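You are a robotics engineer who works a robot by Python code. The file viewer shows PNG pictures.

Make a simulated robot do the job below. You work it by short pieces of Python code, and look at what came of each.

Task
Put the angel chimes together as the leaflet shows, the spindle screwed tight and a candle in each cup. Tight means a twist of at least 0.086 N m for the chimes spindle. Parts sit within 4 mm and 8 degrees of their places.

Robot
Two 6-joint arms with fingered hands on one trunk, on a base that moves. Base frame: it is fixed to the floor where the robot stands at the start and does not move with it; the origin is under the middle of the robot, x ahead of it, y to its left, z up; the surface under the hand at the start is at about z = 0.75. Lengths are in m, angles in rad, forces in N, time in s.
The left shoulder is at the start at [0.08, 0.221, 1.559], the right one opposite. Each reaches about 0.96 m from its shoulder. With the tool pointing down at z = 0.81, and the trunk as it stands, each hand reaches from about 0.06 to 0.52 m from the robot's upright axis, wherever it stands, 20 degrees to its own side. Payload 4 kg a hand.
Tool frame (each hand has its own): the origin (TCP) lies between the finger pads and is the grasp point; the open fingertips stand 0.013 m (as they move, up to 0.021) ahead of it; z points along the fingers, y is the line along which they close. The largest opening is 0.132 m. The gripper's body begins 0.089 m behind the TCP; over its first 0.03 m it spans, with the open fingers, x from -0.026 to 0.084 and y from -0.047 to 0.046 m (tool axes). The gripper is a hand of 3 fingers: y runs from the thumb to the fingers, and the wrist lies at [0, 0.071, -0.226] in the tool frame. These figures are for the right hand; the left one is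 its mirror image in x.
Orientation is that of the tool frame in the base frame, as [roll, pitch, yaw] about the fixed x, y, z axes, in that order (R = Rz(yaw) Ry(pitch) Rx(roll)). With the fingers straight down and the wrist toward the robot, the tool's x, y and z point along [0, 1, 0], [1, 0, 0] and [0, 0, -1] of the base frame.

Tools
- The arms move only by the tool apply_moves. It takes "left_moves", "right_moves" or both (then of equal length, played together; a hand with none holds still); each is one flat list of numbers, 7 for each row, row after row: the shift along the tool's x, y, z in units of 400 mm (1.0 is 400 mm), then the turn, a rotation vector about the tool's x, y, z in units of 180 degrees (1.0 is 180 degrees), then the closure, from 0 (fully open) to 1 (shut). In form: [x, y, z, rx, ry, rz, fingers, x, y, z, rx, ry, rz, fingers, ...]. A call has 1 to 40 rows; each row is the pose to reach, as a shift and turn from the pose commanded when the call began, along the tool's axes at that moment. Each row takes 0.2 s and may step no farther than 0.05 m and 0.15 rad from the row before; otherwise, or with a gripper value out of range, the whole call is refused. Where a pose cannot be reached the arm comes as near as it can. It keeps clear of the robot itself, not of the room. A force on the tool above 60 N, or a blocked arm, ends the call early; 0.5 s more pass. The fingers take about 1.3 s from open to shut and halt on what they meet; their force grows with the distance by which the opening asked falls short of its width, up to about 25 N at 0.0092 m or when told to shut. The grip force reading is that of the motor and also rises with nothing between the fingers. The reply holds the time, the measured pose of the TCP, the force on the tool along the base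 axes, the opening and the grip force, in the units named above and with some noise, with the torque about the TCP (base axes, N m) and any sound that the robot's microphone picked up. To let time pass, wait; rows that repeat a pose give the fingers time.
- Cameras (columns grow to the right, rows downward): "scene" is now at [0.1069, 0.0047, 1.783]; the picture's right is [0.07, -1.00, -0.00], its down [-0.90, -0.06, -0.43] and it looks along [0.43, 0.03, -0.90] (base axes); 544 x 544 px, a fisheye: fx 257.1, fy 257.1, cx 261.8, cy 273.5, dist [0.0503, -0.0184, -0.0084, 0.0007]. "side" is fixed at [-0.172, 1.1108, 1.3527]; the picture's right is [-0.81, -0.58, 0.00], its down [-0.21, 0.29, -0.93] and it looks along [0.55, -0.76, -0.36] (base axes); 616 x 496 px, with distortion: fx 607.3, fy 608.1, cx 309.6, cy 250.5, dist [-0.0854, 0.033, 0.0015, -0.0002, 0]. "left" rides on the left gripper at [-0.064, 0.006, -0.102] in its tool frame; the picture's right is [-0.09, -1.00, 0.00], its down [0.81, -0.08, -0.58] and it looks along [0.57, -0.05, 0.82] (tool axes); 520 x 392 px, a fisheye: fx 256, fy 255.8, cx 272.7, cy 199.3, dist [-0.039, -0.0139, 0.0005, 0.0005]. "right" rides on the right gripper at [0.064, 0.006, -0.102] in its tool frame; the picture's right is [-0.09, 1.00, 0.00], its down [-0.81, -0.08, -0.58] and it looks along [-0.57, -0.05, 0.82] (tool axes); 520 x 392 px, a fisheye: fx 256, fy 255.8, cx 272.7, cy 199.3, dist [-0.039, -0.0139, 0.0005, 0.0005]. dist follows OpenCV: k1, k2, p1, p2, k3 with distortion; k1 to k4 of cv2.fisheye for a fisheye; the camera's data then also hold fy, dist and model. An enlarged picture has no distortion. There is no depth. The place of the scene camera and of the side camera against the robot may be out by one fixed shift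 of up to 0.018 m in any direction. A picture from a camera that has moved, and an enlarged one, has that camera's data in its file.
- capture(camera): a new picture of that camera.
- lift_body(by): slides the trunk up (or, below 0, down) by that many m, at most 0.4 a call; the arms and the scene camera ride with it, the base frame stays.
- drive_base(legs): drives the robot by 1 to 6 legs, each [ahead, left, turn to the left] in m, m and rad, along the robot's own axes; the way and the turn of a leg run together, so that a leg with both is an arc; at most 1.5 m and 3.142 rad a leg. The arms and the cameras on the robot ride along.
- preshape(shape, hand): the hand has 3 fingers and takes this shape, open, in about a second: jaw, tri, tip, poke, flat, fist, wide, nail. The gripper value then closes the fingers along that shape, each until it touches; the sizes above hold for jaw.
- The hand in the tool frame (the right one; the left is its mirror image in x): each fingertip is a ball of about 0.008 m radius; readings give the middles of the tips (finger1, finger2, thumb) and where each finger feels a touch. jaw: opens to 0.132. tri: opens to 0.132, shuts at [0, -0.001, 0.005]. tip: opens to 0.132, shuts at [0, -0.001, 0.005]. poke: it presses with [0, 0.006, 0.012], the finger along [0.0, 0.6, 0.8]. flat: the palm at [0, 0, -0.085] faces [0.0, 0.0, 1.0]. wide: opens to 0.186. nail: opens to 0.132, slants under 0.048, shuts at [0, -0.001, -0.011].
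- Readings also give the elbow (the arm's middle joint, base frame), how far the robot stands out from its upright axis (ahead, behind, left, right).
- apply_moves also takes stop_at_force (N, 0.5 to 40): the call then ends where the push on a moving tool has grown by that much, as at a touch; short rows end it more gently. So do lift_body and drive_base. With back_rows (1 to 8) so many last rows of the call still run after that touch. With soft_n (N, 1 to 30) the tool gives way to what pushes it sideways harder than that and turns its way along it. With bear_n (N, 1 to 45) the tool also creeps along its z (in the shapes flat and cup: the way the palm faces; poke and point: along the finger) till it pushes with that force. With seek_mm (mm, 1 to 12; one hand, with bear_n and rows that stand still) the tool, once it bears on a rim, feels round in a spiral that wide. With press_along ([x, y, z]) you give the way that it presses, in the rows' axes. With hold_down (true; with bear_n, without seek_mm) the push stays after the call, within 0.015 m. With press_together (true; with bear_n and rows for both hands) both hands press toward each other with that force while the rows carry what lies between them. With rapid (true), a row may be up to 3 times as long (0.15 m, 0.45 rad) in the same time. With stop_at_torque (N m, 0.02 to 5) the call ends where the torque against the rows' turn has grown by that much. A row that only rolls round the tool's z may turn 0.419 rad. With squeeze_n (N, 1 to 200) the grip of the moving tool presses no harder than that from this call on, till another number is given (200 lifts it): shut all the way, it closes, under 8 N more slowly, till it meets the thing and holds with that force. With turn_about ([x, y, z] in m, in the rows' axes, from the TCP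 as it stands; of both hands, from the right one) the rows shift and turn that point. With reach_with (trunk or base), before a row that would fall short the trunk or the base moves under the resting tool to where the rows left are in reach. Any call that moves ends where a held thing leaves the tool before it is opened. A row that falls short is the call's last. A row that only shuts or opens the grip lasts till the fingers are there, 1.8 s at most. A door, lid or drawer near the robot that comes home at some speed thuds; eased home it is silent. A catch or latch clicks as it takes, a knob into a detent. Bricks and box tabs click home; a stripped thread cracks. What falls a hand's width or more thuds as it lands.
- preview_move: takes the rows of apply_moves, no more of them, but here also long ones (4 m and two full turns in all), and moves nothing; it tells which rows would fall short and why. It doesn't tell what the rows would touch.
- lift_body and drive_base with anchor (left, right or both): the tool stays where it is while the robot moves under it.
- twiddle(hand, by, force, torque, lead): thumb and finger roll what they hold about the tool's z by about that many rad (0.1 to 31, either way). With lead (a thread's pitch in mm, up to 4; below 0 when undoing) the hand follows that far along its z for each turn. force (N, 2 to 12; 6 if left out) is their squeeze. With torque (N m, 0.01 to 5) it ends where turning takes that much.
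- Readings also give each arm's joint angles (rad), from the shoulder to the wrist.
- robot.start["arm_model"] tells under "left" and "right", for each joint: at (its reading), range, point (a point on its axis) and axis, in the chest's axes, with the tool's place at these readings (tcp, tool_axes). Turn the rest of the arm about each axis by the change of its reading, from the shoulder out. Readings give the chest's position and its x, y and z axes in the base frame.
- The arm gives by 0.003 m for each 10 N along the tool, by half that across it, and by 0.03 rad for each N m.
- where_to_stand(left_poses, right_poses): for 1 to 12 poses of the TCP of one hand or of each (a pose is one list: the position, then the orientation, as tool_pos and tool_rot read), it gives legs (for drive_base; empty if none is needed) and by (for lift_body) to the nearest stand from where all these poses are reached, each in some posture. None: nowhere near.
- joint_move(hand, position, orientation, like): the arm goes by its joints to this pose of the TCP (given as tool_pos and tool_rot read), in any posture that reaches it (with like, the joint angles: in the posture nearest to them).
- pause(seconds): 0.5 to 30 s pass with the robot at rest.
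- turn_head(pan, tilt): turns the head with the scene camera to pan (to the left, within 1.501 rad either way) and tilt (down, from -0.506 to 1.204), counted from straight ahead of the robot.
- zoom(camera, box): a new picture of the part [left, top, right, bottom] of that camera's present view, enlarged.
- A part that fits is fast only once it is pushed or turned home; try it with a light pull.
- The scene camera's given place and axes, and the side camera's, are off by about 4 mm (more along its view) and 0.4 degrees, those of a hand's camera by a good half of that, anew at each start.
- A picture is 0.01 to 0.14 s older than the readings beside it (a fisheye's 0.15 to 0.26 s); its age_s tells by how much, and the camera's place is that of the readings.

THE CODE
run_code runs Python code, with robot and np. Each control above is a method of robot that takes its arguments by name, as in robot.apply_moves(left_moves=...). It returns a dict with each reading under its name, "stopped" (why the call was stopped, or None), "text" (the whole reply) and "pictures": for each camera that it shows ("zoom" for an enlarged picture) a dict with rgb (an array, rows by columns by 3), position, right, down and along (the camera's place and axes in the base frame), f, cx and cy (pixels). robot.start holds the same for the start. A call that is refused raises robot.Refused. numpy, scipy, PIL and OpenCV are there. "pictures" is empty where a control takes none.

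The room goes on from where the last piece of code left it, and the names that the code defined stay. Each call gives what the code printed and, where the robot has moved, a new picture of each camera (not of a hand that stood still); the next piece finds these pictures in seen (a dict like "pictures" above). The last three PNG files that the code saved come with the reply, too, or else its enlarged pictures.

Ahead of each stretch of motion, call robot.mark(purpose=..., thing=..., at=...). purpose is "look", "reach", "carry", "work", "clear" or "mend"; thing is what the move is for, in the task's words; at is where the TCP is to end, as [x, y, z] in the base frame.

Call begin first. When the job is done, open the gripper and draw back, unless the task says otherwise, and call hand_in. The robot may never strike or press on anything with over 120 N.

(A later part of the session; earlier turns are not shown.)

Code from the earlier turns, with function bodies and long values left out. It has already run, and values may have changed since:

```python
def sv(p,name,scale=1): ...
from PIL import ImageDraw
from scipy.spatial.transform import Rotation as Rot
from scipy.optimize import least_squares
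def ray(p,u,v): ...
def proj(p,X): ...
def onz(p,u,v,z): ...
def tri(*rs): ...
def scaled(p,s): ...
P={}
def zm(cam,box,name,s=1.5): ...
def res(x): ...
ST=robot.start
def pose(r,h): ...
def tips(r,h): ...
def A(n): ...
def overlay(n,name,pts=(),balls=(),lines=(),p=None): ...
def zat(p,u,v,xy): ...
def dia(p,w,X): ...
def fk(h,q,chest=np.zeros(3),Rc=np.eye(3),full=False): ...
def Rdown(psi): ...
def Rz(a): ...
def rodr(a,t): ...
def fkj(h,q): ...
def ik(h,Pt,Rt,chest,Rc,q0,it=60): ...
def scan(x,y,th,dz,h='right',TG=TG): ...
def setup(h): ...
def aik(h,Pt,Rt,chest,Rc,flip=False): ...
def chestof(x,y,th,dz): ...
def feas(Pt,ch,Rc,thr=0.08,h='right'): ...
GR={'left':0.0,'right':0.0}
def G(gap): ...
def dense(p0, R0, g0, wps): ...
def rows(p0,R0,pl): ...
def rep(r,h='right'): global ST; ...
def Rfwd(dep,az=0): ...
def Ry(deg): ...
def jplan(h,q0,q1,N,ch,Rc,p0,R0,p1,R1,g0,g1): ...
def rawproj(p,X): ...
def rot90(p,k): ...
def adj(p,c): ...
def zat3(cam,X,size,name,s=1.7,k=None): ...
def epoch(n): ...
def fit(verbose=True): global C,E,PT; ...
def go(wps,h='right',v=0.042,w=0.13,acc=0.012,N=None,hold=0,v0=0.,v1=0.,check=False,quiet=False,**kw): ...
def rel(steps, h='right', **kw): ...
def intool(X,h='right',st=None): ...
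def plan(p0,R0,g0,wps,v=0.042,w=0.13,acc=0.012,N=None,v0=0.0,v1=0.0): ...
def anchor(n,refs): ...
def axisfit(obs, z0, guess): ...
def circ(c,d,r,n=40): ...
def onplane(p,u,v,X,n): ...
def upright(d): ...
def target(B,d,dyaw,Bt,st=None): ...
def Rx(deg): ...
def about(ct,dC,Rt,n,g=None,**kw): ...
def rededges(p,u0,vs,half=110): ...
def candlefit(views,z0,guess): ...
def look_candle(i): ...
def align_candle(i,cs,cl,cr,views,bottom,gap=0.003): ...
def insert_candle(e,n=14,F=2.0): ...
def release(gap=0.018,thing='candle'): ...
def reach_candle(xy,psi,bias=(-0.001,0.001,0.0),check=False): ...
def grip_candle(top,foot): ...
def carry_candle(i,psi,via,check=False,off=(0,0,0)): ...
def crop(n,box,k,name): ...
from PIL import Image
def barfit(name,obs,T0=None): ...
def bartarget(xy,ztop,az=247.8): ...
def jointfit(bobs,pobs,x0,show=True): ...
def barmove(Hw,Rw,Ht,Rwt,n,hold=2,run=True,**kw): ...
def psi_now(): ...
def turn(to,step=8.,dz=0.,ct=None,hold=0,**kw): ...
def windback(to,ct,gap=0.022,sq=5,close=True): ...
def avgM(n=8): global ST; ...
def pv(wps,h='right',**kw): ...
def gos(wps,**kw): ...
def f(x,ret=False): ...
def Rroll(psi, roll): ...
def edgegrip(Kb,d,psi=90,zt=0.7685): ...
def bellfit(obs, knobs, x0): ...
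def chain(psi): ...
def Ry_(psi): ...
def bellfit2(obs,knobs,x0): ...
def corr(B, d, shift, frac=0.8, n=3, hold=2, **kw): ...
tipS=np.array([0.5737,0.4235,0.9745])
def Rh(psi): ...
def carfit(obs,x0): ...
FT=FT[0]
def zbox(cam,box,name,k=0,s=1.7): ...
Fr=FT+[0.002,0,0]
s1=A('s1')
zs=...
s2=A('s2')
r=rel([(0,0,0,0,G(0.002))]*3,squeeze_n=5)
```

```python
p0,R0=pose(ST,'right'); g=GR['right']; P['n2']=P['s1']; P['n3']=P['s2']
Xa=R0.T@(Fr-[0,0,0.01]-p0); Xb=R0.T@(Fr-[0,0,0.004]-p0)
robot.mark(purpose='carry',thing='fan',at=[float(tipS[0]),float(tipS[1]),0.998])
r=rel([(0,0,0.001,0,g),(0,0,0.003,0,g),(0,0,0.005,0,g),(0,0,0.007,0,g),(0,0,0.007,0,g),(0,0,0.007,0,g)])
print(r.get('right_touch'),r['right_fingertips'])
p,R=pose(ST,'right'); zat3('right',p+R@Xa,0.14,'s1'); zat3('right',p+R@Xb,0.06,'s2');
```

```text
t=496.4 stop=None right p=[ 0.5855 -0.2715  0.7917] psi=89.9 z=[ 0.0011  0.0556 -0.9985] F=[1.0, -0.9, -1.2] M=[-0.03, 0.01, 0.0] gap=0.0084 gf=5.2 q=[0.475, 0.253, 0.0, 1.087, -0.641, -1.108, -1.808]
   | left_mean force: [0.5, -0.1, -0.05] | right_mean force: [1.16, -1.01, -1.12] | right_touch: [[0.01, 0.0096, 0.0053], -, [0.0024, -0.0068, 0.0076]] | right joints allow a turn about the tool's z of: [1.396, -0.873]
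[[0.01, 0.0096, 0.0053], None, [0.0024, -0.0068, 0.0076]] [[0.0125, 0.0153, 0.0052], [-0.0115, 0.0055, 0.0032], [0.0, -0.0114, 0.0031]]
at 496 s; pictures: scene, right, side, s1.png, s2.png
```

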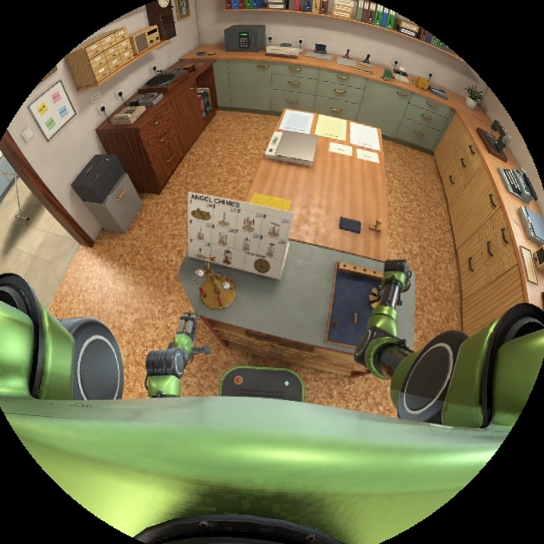

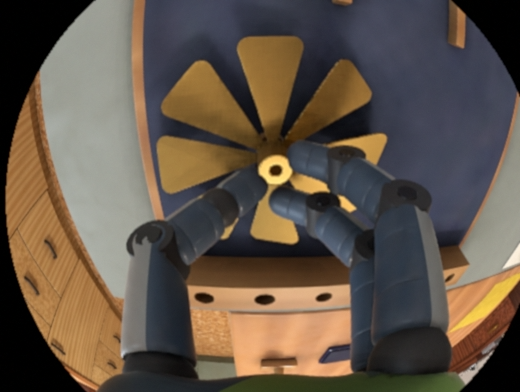

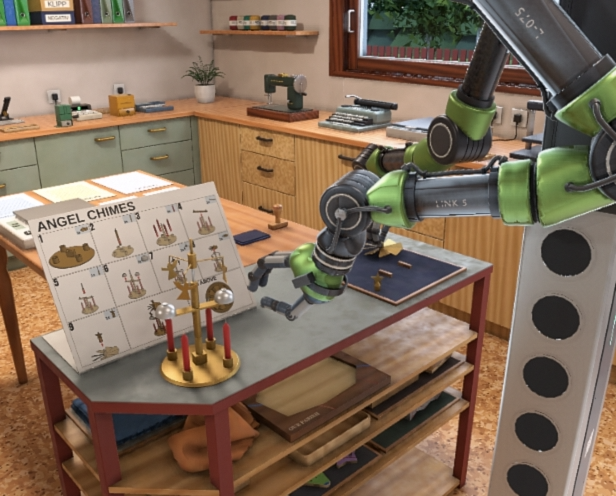

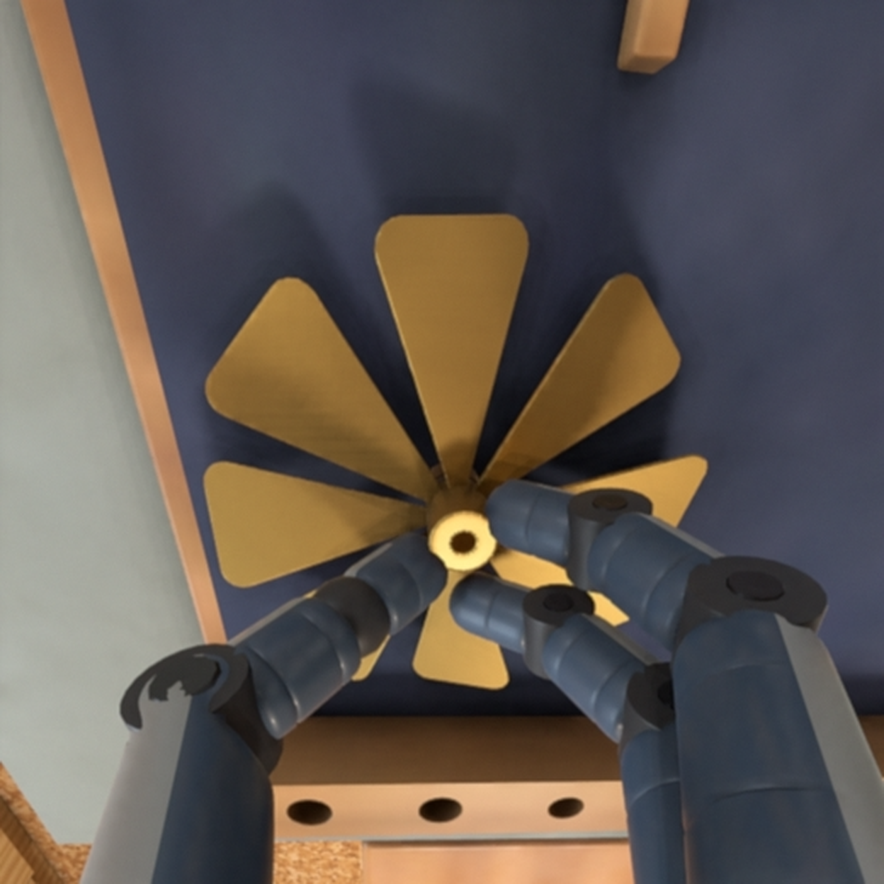

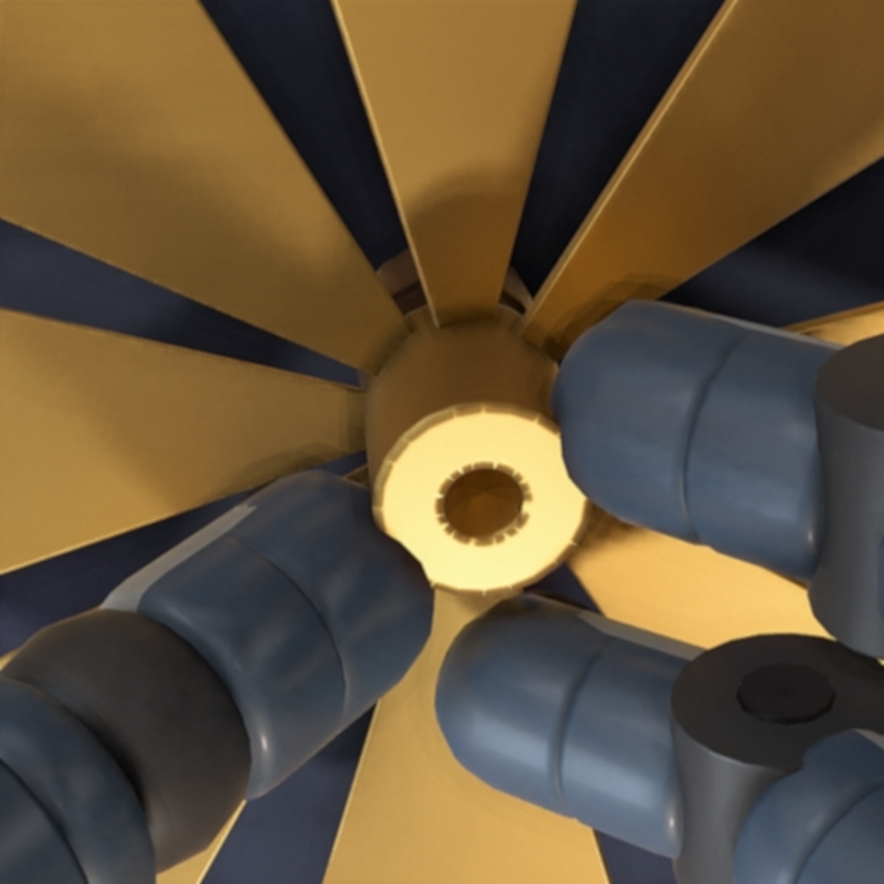

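```python
o=avgM(3); print(ST.get('right_touch'),ST['right_fingertips'])
zat3('side',FT-[0,0,0.010],0.09,'g1'); zat3('right',p+R@Xb+[0,0,-0.006],0.035,'g2'); zat3('right',p+R@Xa,0.14,'s1');
```

```text
M [-0.0033 -0.04    0.02  ] +- [0.0054 0.0047 0.    ] F [ 1.5    -1.1333 -0.6333] Mz [0.02 0.02 0.02]
[[0.0107, 0.0092, 0.0045], None, [0.001, -0.0073, 0.0082]] [[0.0125, 0.0153, 0.0052], [-0.0115, 0.0055, 0.0032], [0.0, -0.0114, 0.0031]]
at 498 s; pictures: scene, side, g1.png, g2.png, s1.png
```

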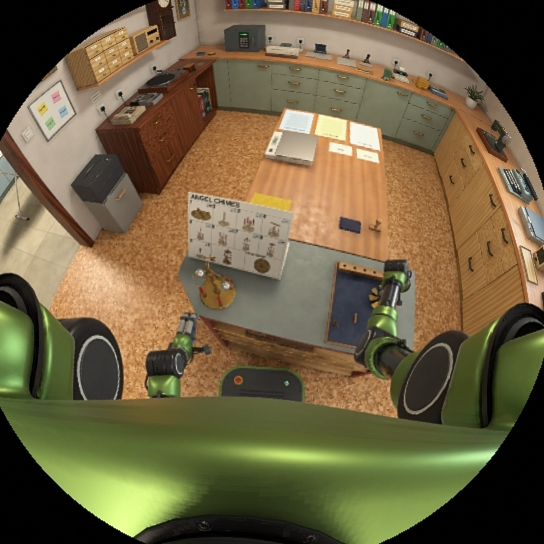

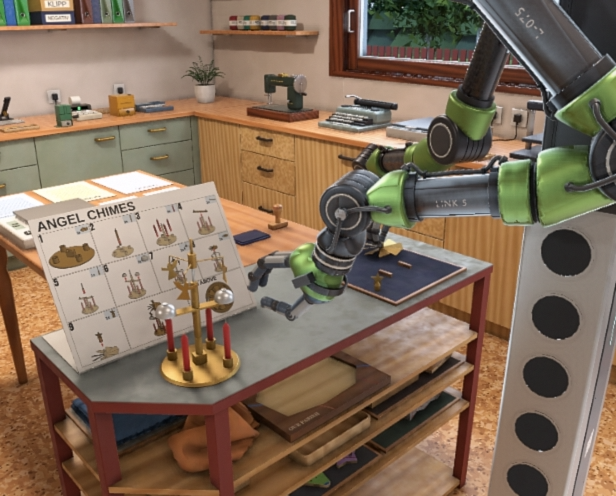

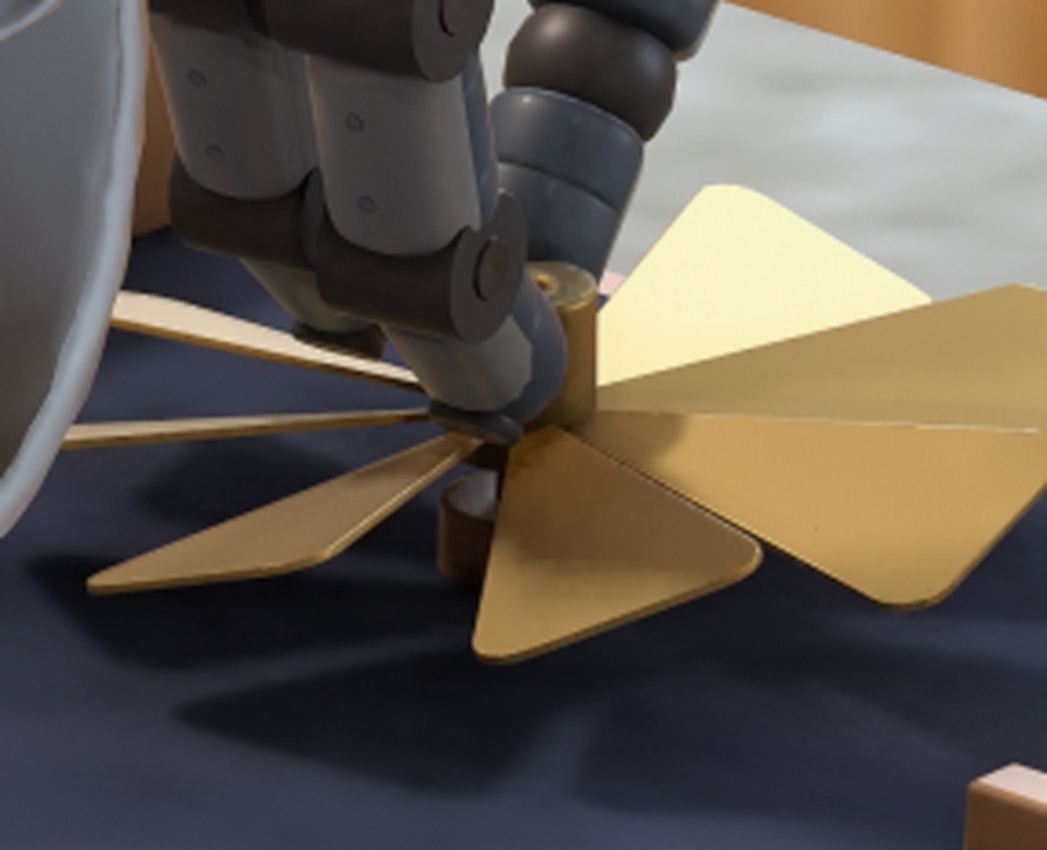

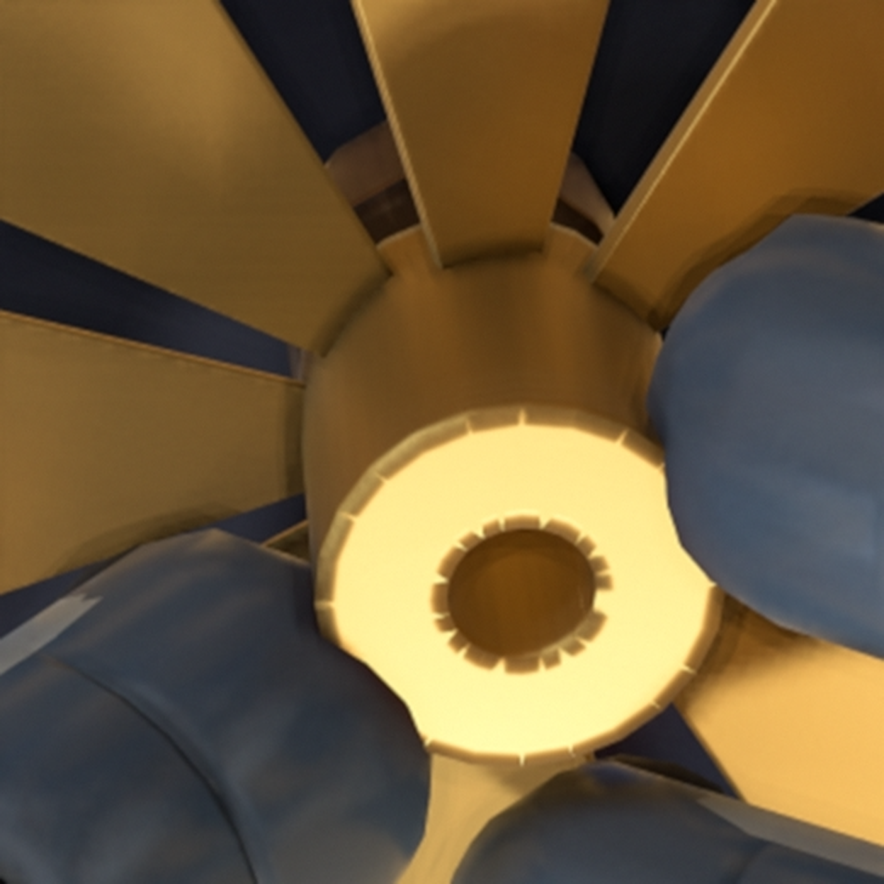

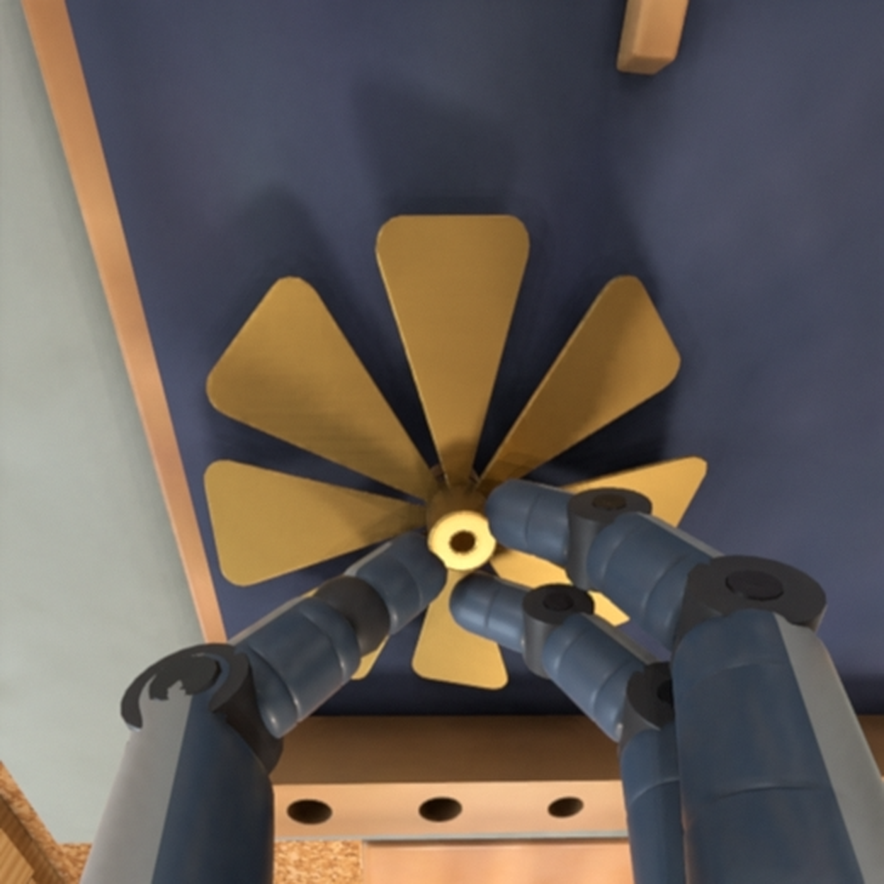

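```python
r=rel([(0.0006,-0.0004,0.0002,0,g)]+[(0.0011,-0.0008,0.0005,0,g)]*4)
print(r.get('right_touch'),r['right_fingertips'])
p,R=pose(ST,'right'); zat3('side',FT-[0,0,0.010],0.09,'g1'); zat3('right',p+R@Xb,0.06,'s2');
```

```text
t=499.4 stop=None right p=[ 0.5876 -0.2726  0.7927] psi=89.9 z=[ 0.0011  0.0576 -0.9983] F=[0.0, 0.2, -0.2] M=[0.0, 0.02, -0.03] gap=0.0085 gf=5.4 q=[0.475, 0.258, 0.0, 1.082, -0.641, -1.11, -1.81]
   | left_mean force: [-0.02, -0.1, 0.07] | right_mean force: [0.05, 0.18, -0.24] | right_touch: [[0.0084, 0.0098, 0.0038], -, [0.0034, -0.0048, 0.0048]] | right joints allow a turn about the tool's z of: [1.396, -0.873]
[[0.0084, 0.0098, 0.0038], None, [0.0034, -0.0048, 0.0048]] [[0.0118, 0.0147, 0.0047], [-0.0115, 0.0055, 0.0032], [0.0, -0.0114, 0.0031]]
at 499 s; pictures: scene, side, g1.png, s2.png
```

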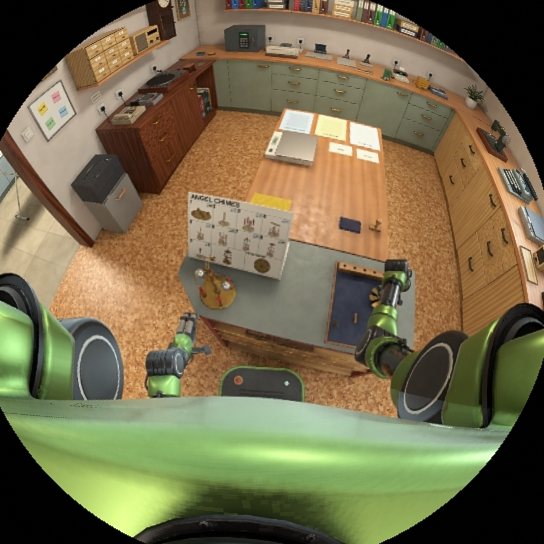

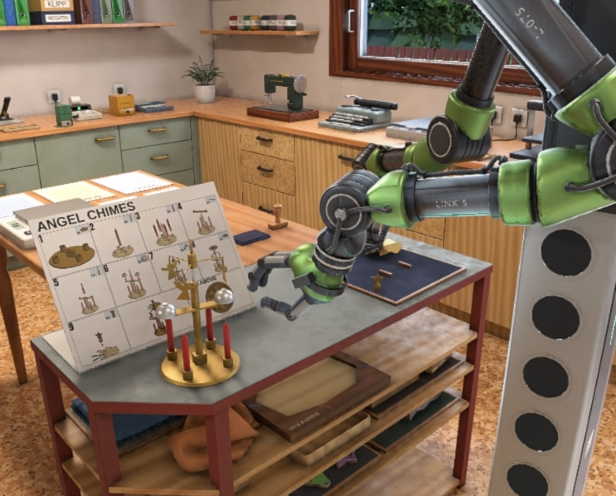

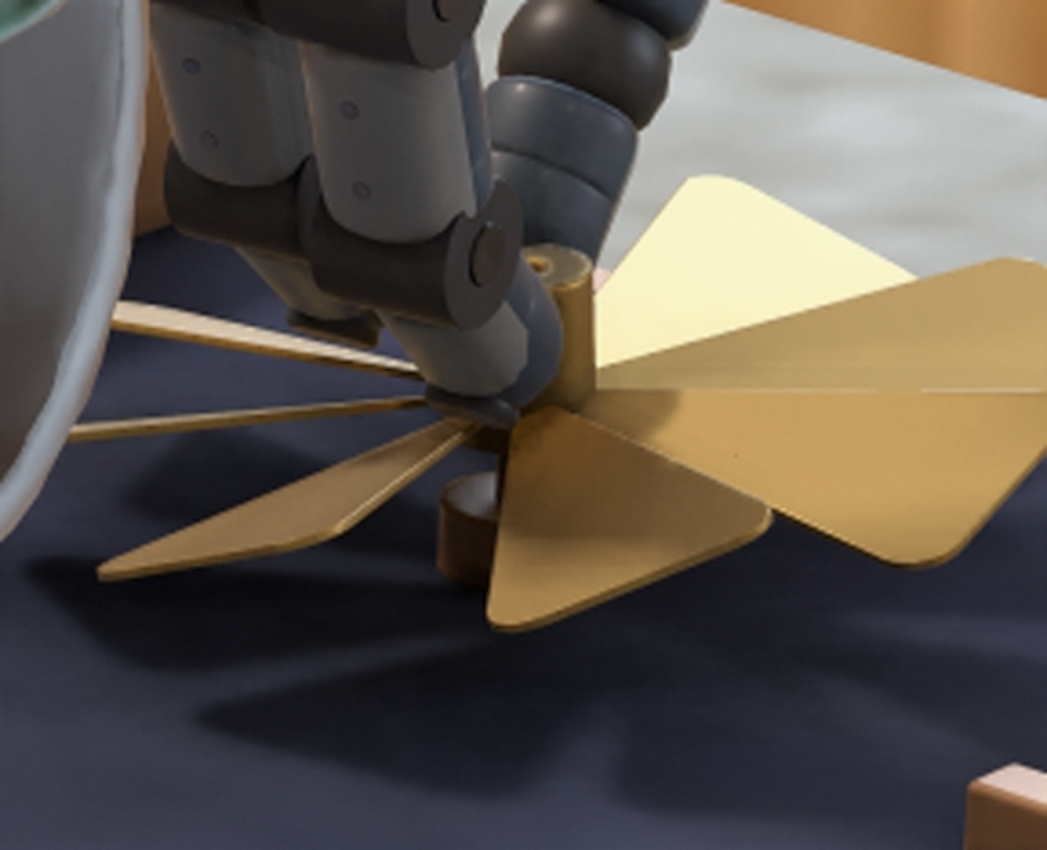

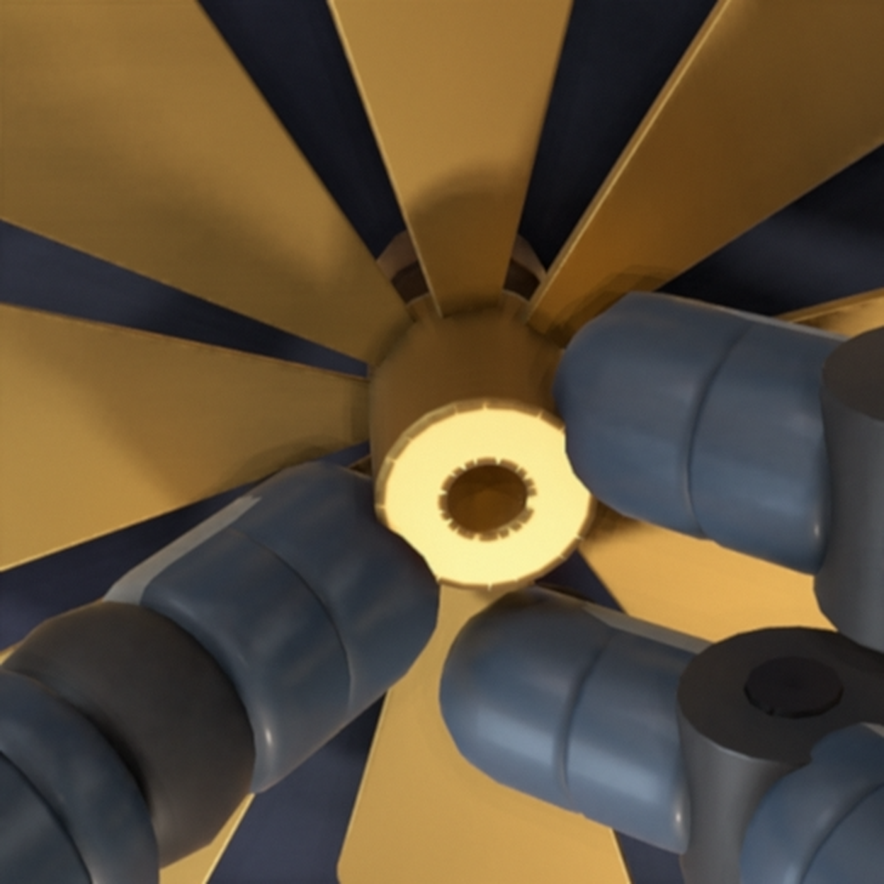

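```python
r=rel([(0.0003*min(1,i/2),0,0.002*i,0,g) for i in range(1,8)]+[(0.0003,0,0.014,0,g)]*2,stop_at_force=1.6)
print(r.get('right_touch'),r['right_fingertips'])
p,R=pose(ST,'right'); zat3('side',FT+[0,0,0.005],0.14,'g1'); zat3('right',p+R@Xb,0.06,'s2'); zat3('right',p+R@Xa,0.14,'s1');
```

```text
t=501.4 stop=None right p=[ 0.5867 -0.2709  0.8075] psi=89.9 z=[ 0.0011  0.0576 -0.9983] F=[0.8, -0.1, -0.3] M=[0.0, -0.05, -0.03] gap=0.0085 gf=5.0 q=[0.475, 0.241, 0.0, 1.154, -0.625, -1.152, -1.845]
   | left_mean force: [0.2, -0.04, 0.19] | right_mean force: [-0.2, -0.28, 0.04] | right_touch: [[0.0112, 0.0103, 0.004], -, [0.0031, -0.0053, 0.0045]] | right joints allow a turn about the tool's z of: [1.745, -0.873]
[[0.0112, 0.0103, 0.004], None, [0.0031, -0.0053, 0.0045]] [[0.0118, 0.0147, 0.0047], [-0.0115, 0.0055, 0.0032], [0.0, -0.0114, 0.0031]]
at 501 s; pictures: scene, right, side, g1.png, s2.png, s1.png
```

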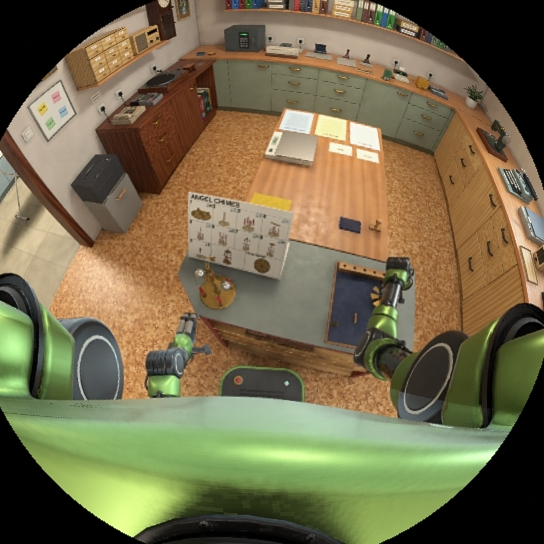

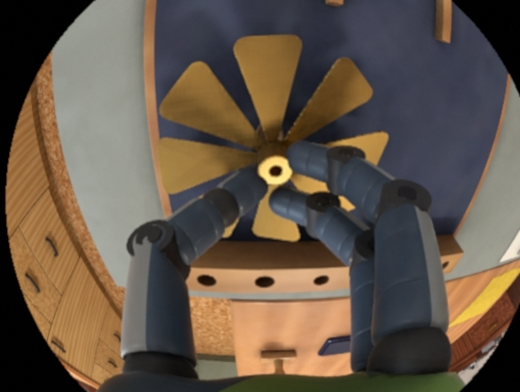

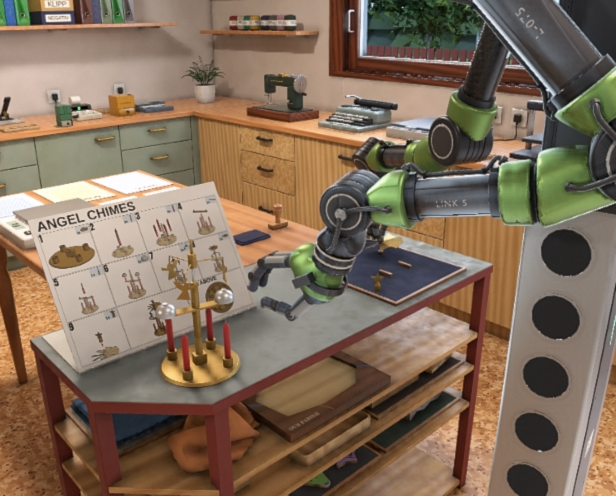

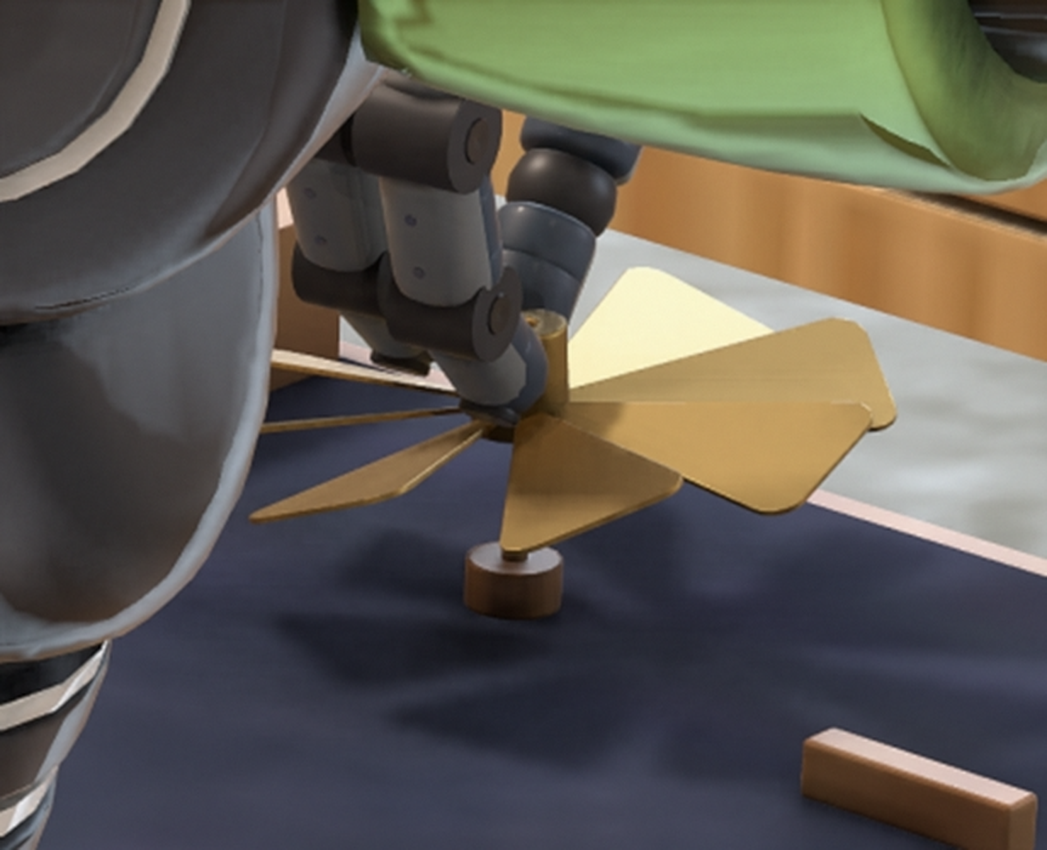

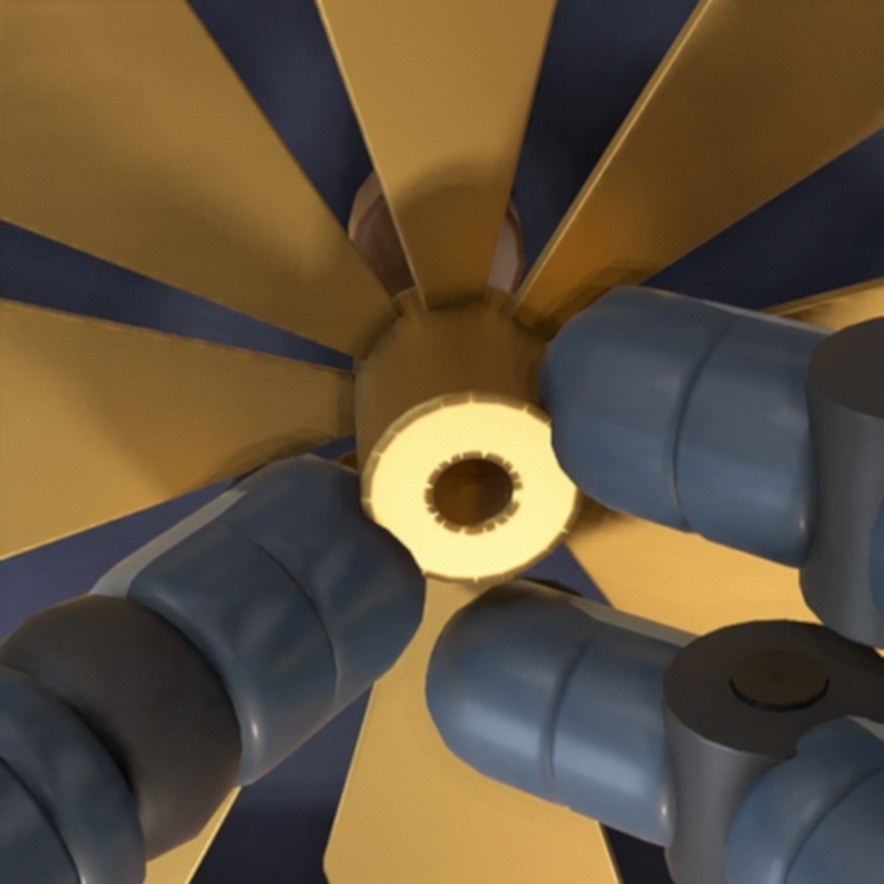

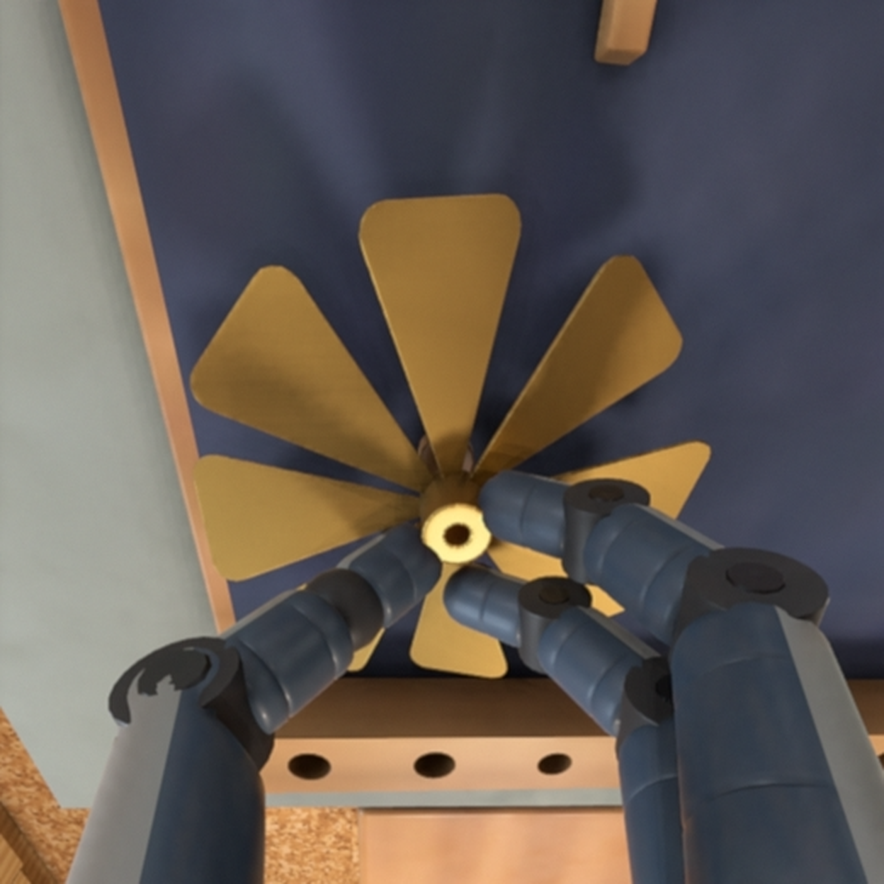

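```python
import cv2
from scipy.spatial import cKDTree
def fanoutline(m,n=1):
    ro,w0,k,rc,pit,dz=m   # outer radius, half width at r=0, slope, corner radius, pitch, depth under hub top
    al=np.arctan(k); cx=ro-rc; cy=w0+k*cx-rc/np.cos(al)
    t=np.linspace(np.pi/2+al,0,24*n); arc=np.c_[cx+rc*np.cos(t),cy+rc*np.sin(t)]
    r=np.linspace(0.008,arc[0,0],160*n); side=np.c_[r,w0+k*r]; end=np.c_[np.full(50*n,ro),np.linspace(cy,0,50*n)]
    h=np.vstack([side,arc,end]); o=np.vstack([h,h[::-1]*[1,-1]])
    b=np.c_[o[:,0],o[:,1]*np.cos(pit),o[:,1]*np.sin(pit)-dz]
    return np.vstack([b@Rz(i*np.pi/4).T for i in range(8)])
def fanR(x): return Rot.from_rotvec([x[3],x[4],0]).as_matrix()@Rz(x[5])
def fanres(x,m,obs,pts=()):
    W=fanoutline(m,2)@fanR(x).T+x[:3]; out=[]
    for p,S_ in obs:
        Q=proj(p,W); sc=np.linalg.norm(x[:3]-p['position'])/p['f']*1000; S_=np.array(S_,float); _,i=cKDTree(Q).query(S_); i=np.clip(i,1,len(Q)-2)
        tg=Q[i+1]-Q[i-1]; tg/=np.linalg.norm(tg,axis=1)[:,None]+1e-9; dd=S_-Q[i]; out+=list((dd[:,0]*tg[:,1]-dd[:,1]*tg[:,0])*sc)
    for p,u,v,wt in pts:
        sc=np.linalg.norm(x[:3]-p['position'])/p['f']*1000; out+=list((np.array(proj(p,x[:3]))-[u,v])*sc*wt)
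    return np.array(out)
def brassedge(p,step=6):
    a=p['rgb'].astype(float); mk=((a[...,0]>a[...,2]*1.5)&(a[...,0]>70)&(a[...,1]>a[...,0]*0.66)).astype('uint8'); felt=((a[...,2]>a[...,0]*0.95)&(a[...,2]<125)&(a[...,1]<a[...,2]*0.9)&(a[...,1]<a[...,0]*1.18))|(a.max(2)<45)
    fe=cv2.dilate(cv2.erode(felt.astype('uint8'),np.ones((3,3))),np.ones((11,11)))
    cs,_=cv2.findContours(cv2.morphologyEx(mk,cv2.MORPH_OPEN,np.ones((3,3))),cv2.RETR_LIST,cv2.CHAIN_APPROX_NONE); E=np.vstack([c[:,0] for c in cs if len(c)>150])
    return E[fe[E[:,1],E[:,0]]>0][::step]+0.5
def near(p,E,x,m,tol):
    Q=proj(p,fanoutline(m)@fanR(x).T+x[:3]); d,_=cKDTree(Q).query(E); return E[d<tol]
def fanov(p,x,m,name,E=None,pts=()):
    im=Image.fromarray(np.ascontiguousarray(p['rgb']).copy()); d=ImageDraw.Draw(im); W=(fanoutline(m)@fanR(x).T+x[:3]).reshape(8,-1,3); ax=fanR(x)[:,2]
    for L in list(W)+[circ(x[:3],ax,0.0079),circ(x[:3]-ax*0.018,ax,0.0079),circ(x[:3]-ax*0.018,ax,0.0028)]: d.line([tuple(q) for q in proj(p,L)],fill=(0,255,0))
    if E is not None:
        for u,v in E: d.ellipse([u-1.5,v-1.5,u+1.5,v+1.5],fill=(255,0,0))
    for X_ in pts:
        u,v=proj(p,X_); d.line([u-5,v,u+5,v],fill=(255,0,255)); d.line([u,v-5,u,v+5],fill=(255,0,255))
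    im.save(name+'.png')
m=np.array([0.0595,0.0,0.27,0.004,np.radians(20),0.0137]); x=np.r_[FT,0,0,np.radians(35.5)]
n0=anchor('n0',[(FT,445,536)]); f1a=anchor('f1',[(FT,472,446)]); f2a=anchor('f2',[(FT,528,375)])
for it in range(3):
    obs=[(p_,near(p_,brassedge(p_),x,m,14 if it==0 else 6)) for p_ in (n0,f1a,f2a)]
    s=least_squares(lambda z:fanres(np.r_[FT,0,0,z[6]],z[:6],obs),np.r_[m,x[5]],x_scale=[.001,.001,.02,.001,.03,.001,.02],loss='soft_l1',f_scale=0.3); m=s.x[:6]; x[5]=s.x[6]
print(m,np.degrees(m[4]),np.degrees(x[5]),np.median(np.abs(s.fun)),[len(o[1]) for o in obs]); FM=m.copy()
fanov(n0,x,m,'o1',obs[0][1]); fanov(f2a,x,m,'o2',obs[2][1])
```

```text
n0 anchor mm 1.58
f1 anchor mm 0.39
f2 anchor mm 0.39
[0.06   0.0002 0.2833 0.0054 0.2905 0.0138] 16.64543003904893 35.526302398612515 0.23401438482482972 [614, 501, 216]
at 501 s; pictures: o1.png, o2.png
```

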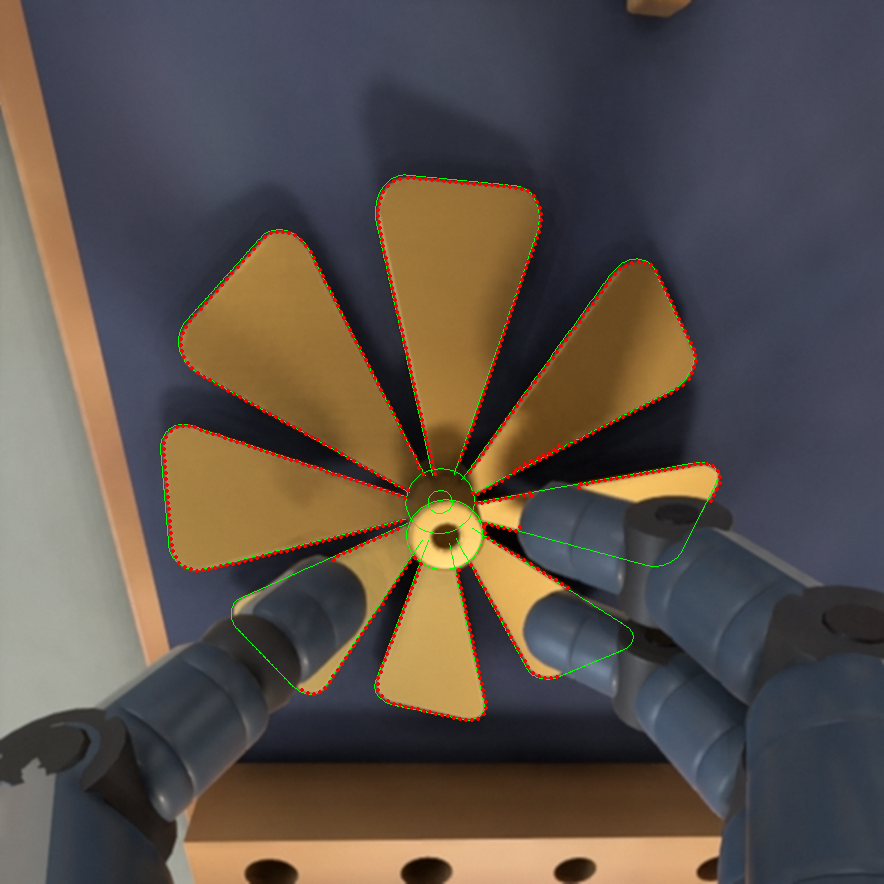

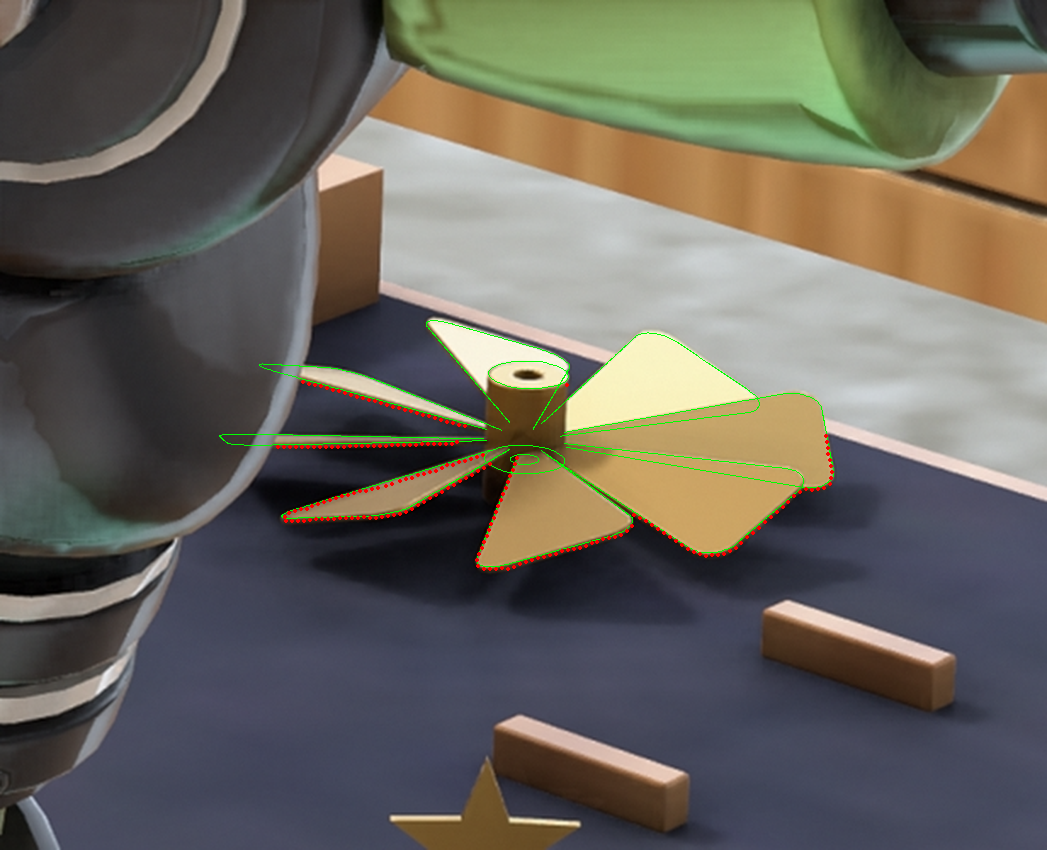

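```python
def fanfit(cams,x,pts=(),tols=(25,12,6,5),extra=()):
    for tol in tols:
        obs=[(p_,near(p_,brassedge(p_),x,FM,tol)) for p_ in cams]+list(extra)
        s=least_squares(lambda z:fanres(z,FM,obs,pts),x,x_scale=[.001]*3+[.02]*3,loss='soft_l1',f_scale=0.3); x=s.x
    print('fit',np.round(x[:3],4),'axis',np.round(fanR(x)[:,2],3),'yaw',round(np.degrees(x[5])%45,1),'med',np.median(np.abs(s.fun)).round(2)); return x,obs
s1=A('s1'); g1=A('g1'); p,R=pose(ST,'right')
x0=np.r_[p+R@np.array([0.006,0.002,0.003]),0,0,np.radians(40)]
xr,ob=fanfit([s1],x0,pts=[(s1,457,534,5)]); print(intool(xr[:3]),R.T@fanR(xr)[:,2]); fanov(s1,xr,FM,'o1',ob[0][1])
xs,ob=fanfit([s1,g1],xr,pts=[(s1,457,534,5)]); print(intool(xs[:3]),R.T@fanR(xs)[:,2]); fanov(g1,xs,FM,'o2',ob[1][1])
for n,uv in (('n2',(456,528)),):
    q=A(n); st_=P[n]['st']; xq,_=fanfit([q],np.r_[FT,0,0,np.radians(38)],pts=[(q,*uv,5)]); print(n,intool(xq[:3],st=st_))
```

```text
fit [ 0.58   -0.2684  0.8077] axis [0.058 0.011 0.998] yaw 41.3 med 0.09
[ 0.0067  0.0025 -0.0001] [-0.0589  0.0689 -0.9959]
fit [ 0.5799 -0.2684  0.808 ] axis [0.055 0.013 0.998] yaw 41.3 med 0.11
[ 0.0068  0.0025 -0.0003] [-0.0564  0.0706 -0.9959]
fit [ 0.5798 -0.2685  0.7857] axis [ 0.033 -0.024  0.999] yaw 39.1 med 0.1
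n2 [0.0074 0.0022 0.0002]
at 501 s; pictures: o1.png, o2.png
```

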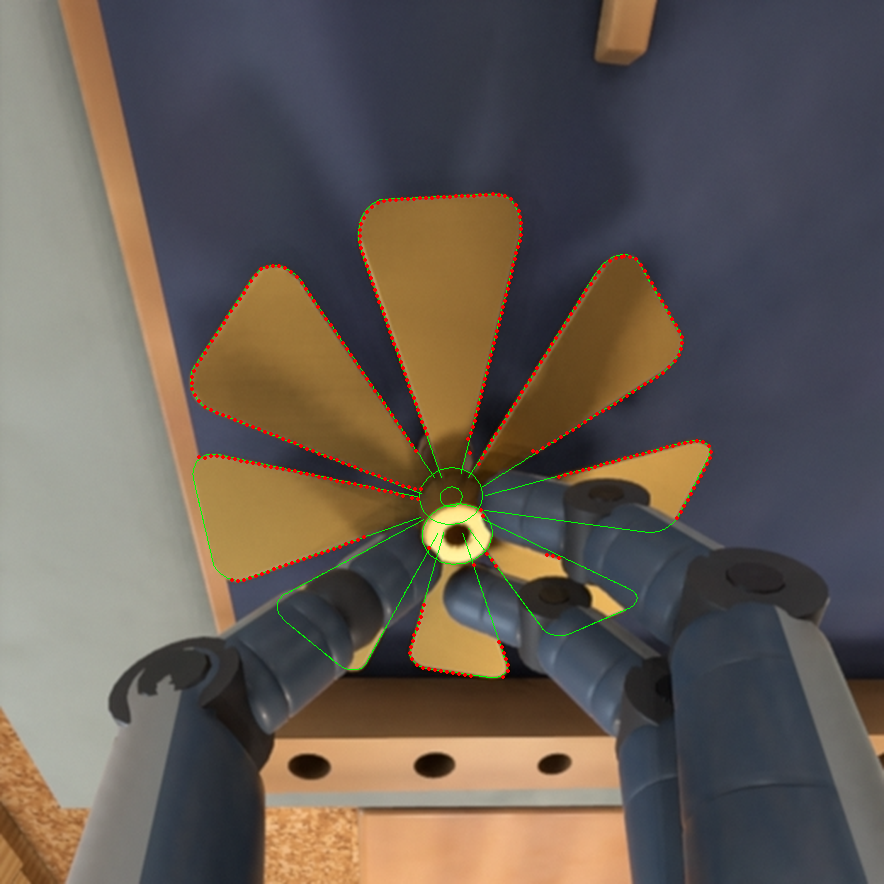

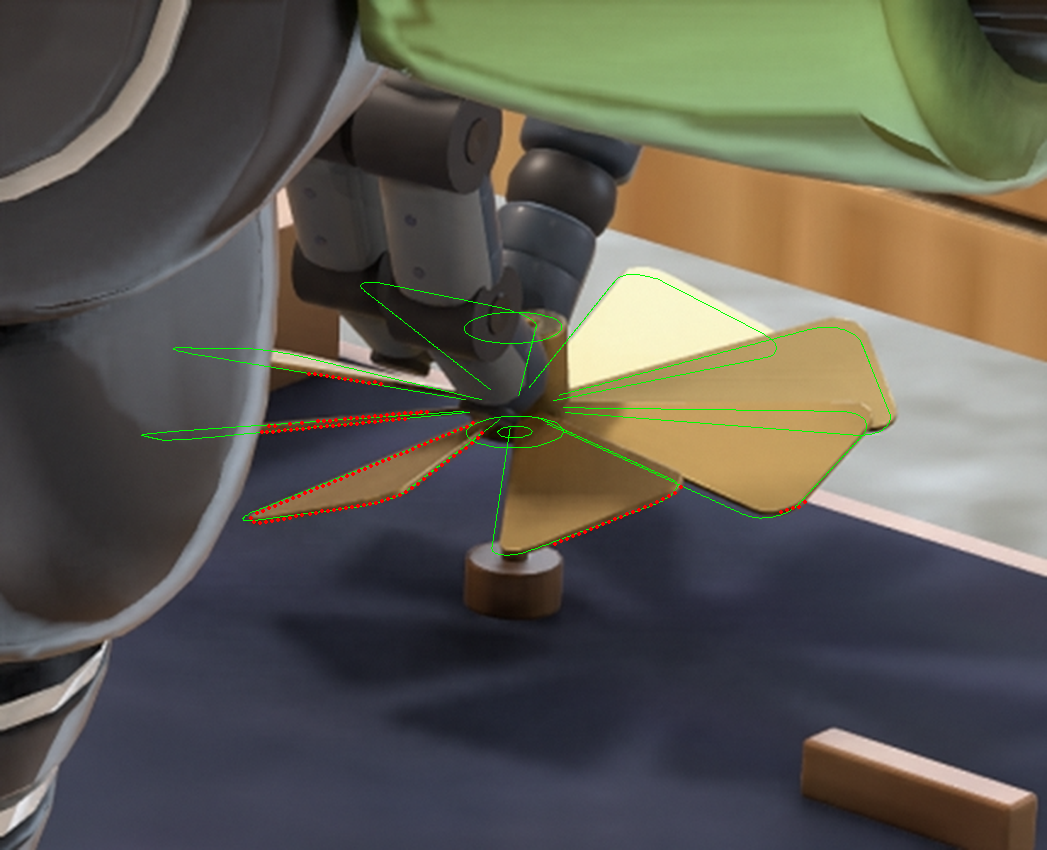

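```python
zat3('left',[0.5735,0.4235,1.0],0.09,'c0'); zat3('side',[0.5735,0.4235,1.0],0.14,'c1')
p0,R0=pose(ST,'right'); g=GR['right']; ax=fanR(xr)[:,2]; fb_t=intool(xr[:3]-ax*0.018); xr_t=(intool(xr[:3]),R0.T@fanR(xr))
pinC=np.array([0.5735,0.4235,1.006])
def Rh(psi,f=1.): return Rz(np.radians(psi-89.9))@Rot.from_rotvec(Rot.from_matrix(upright(ax)).as_rotvec()*f).as_matrix()@R0
Rt=Rh(159.3); pt=pinC+[0.002,0,0.009]-Rt@fb_t
wps=[(p0+[-0.003,0.01,0.05],Rh(92,.5),g,0.03),(np.array([0.572,-0.03,0.96]),Rh(120),g,0.07),(np.array([0.565,0.27,1.05]),Rh(156),g,0.06),(pt+[0,-0.004,0.02],Rt,g,0.014),(pt,Rt,g)]
r=gos(wps,v=0.032,w=0.08,acc=0.004,v1=(0.015,0.008),hold=2); print(r.get('right_touch'))
X=pinC
zat3('left',X,0.13,'c2'); zat3('side',X,0.14,'c3'); p,R=pose(ST,'right'); zat3('right',p+R@Xa,0.14,'s1');
```

```text
every row is in reach
t=509.2 stop=None right p=[0.5815 0.4287 1.0317] psi=159.4 z=[-0.0391  0.0789 -0.9961] F=[0.8, 0.3, 0.0] M=[0.0, 0.0, -0.02] gap=0.0085 gf=4.7 q=[-0.901, 0.536, 0.0, 1.365, -0.583, -1.623, -1.967]
   | left_mean force: [-0.09, -0.3, 0.13] | right_mean force: [0.01, -0.03, -0.07] | right_touch: [[0.0083, 0.0091, 0.0044], -, [0.003, -0.0049, 0.0043]] | right joints allow a turn about the tool's z of: [0.698, -1.047]
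[[0.0083, 0.0091, 0.0044], None, [0.003, -0.0049, 0.0043]]
at 509 s; pictures: scene, right, side, c2.png, c3.png, s1.png
```

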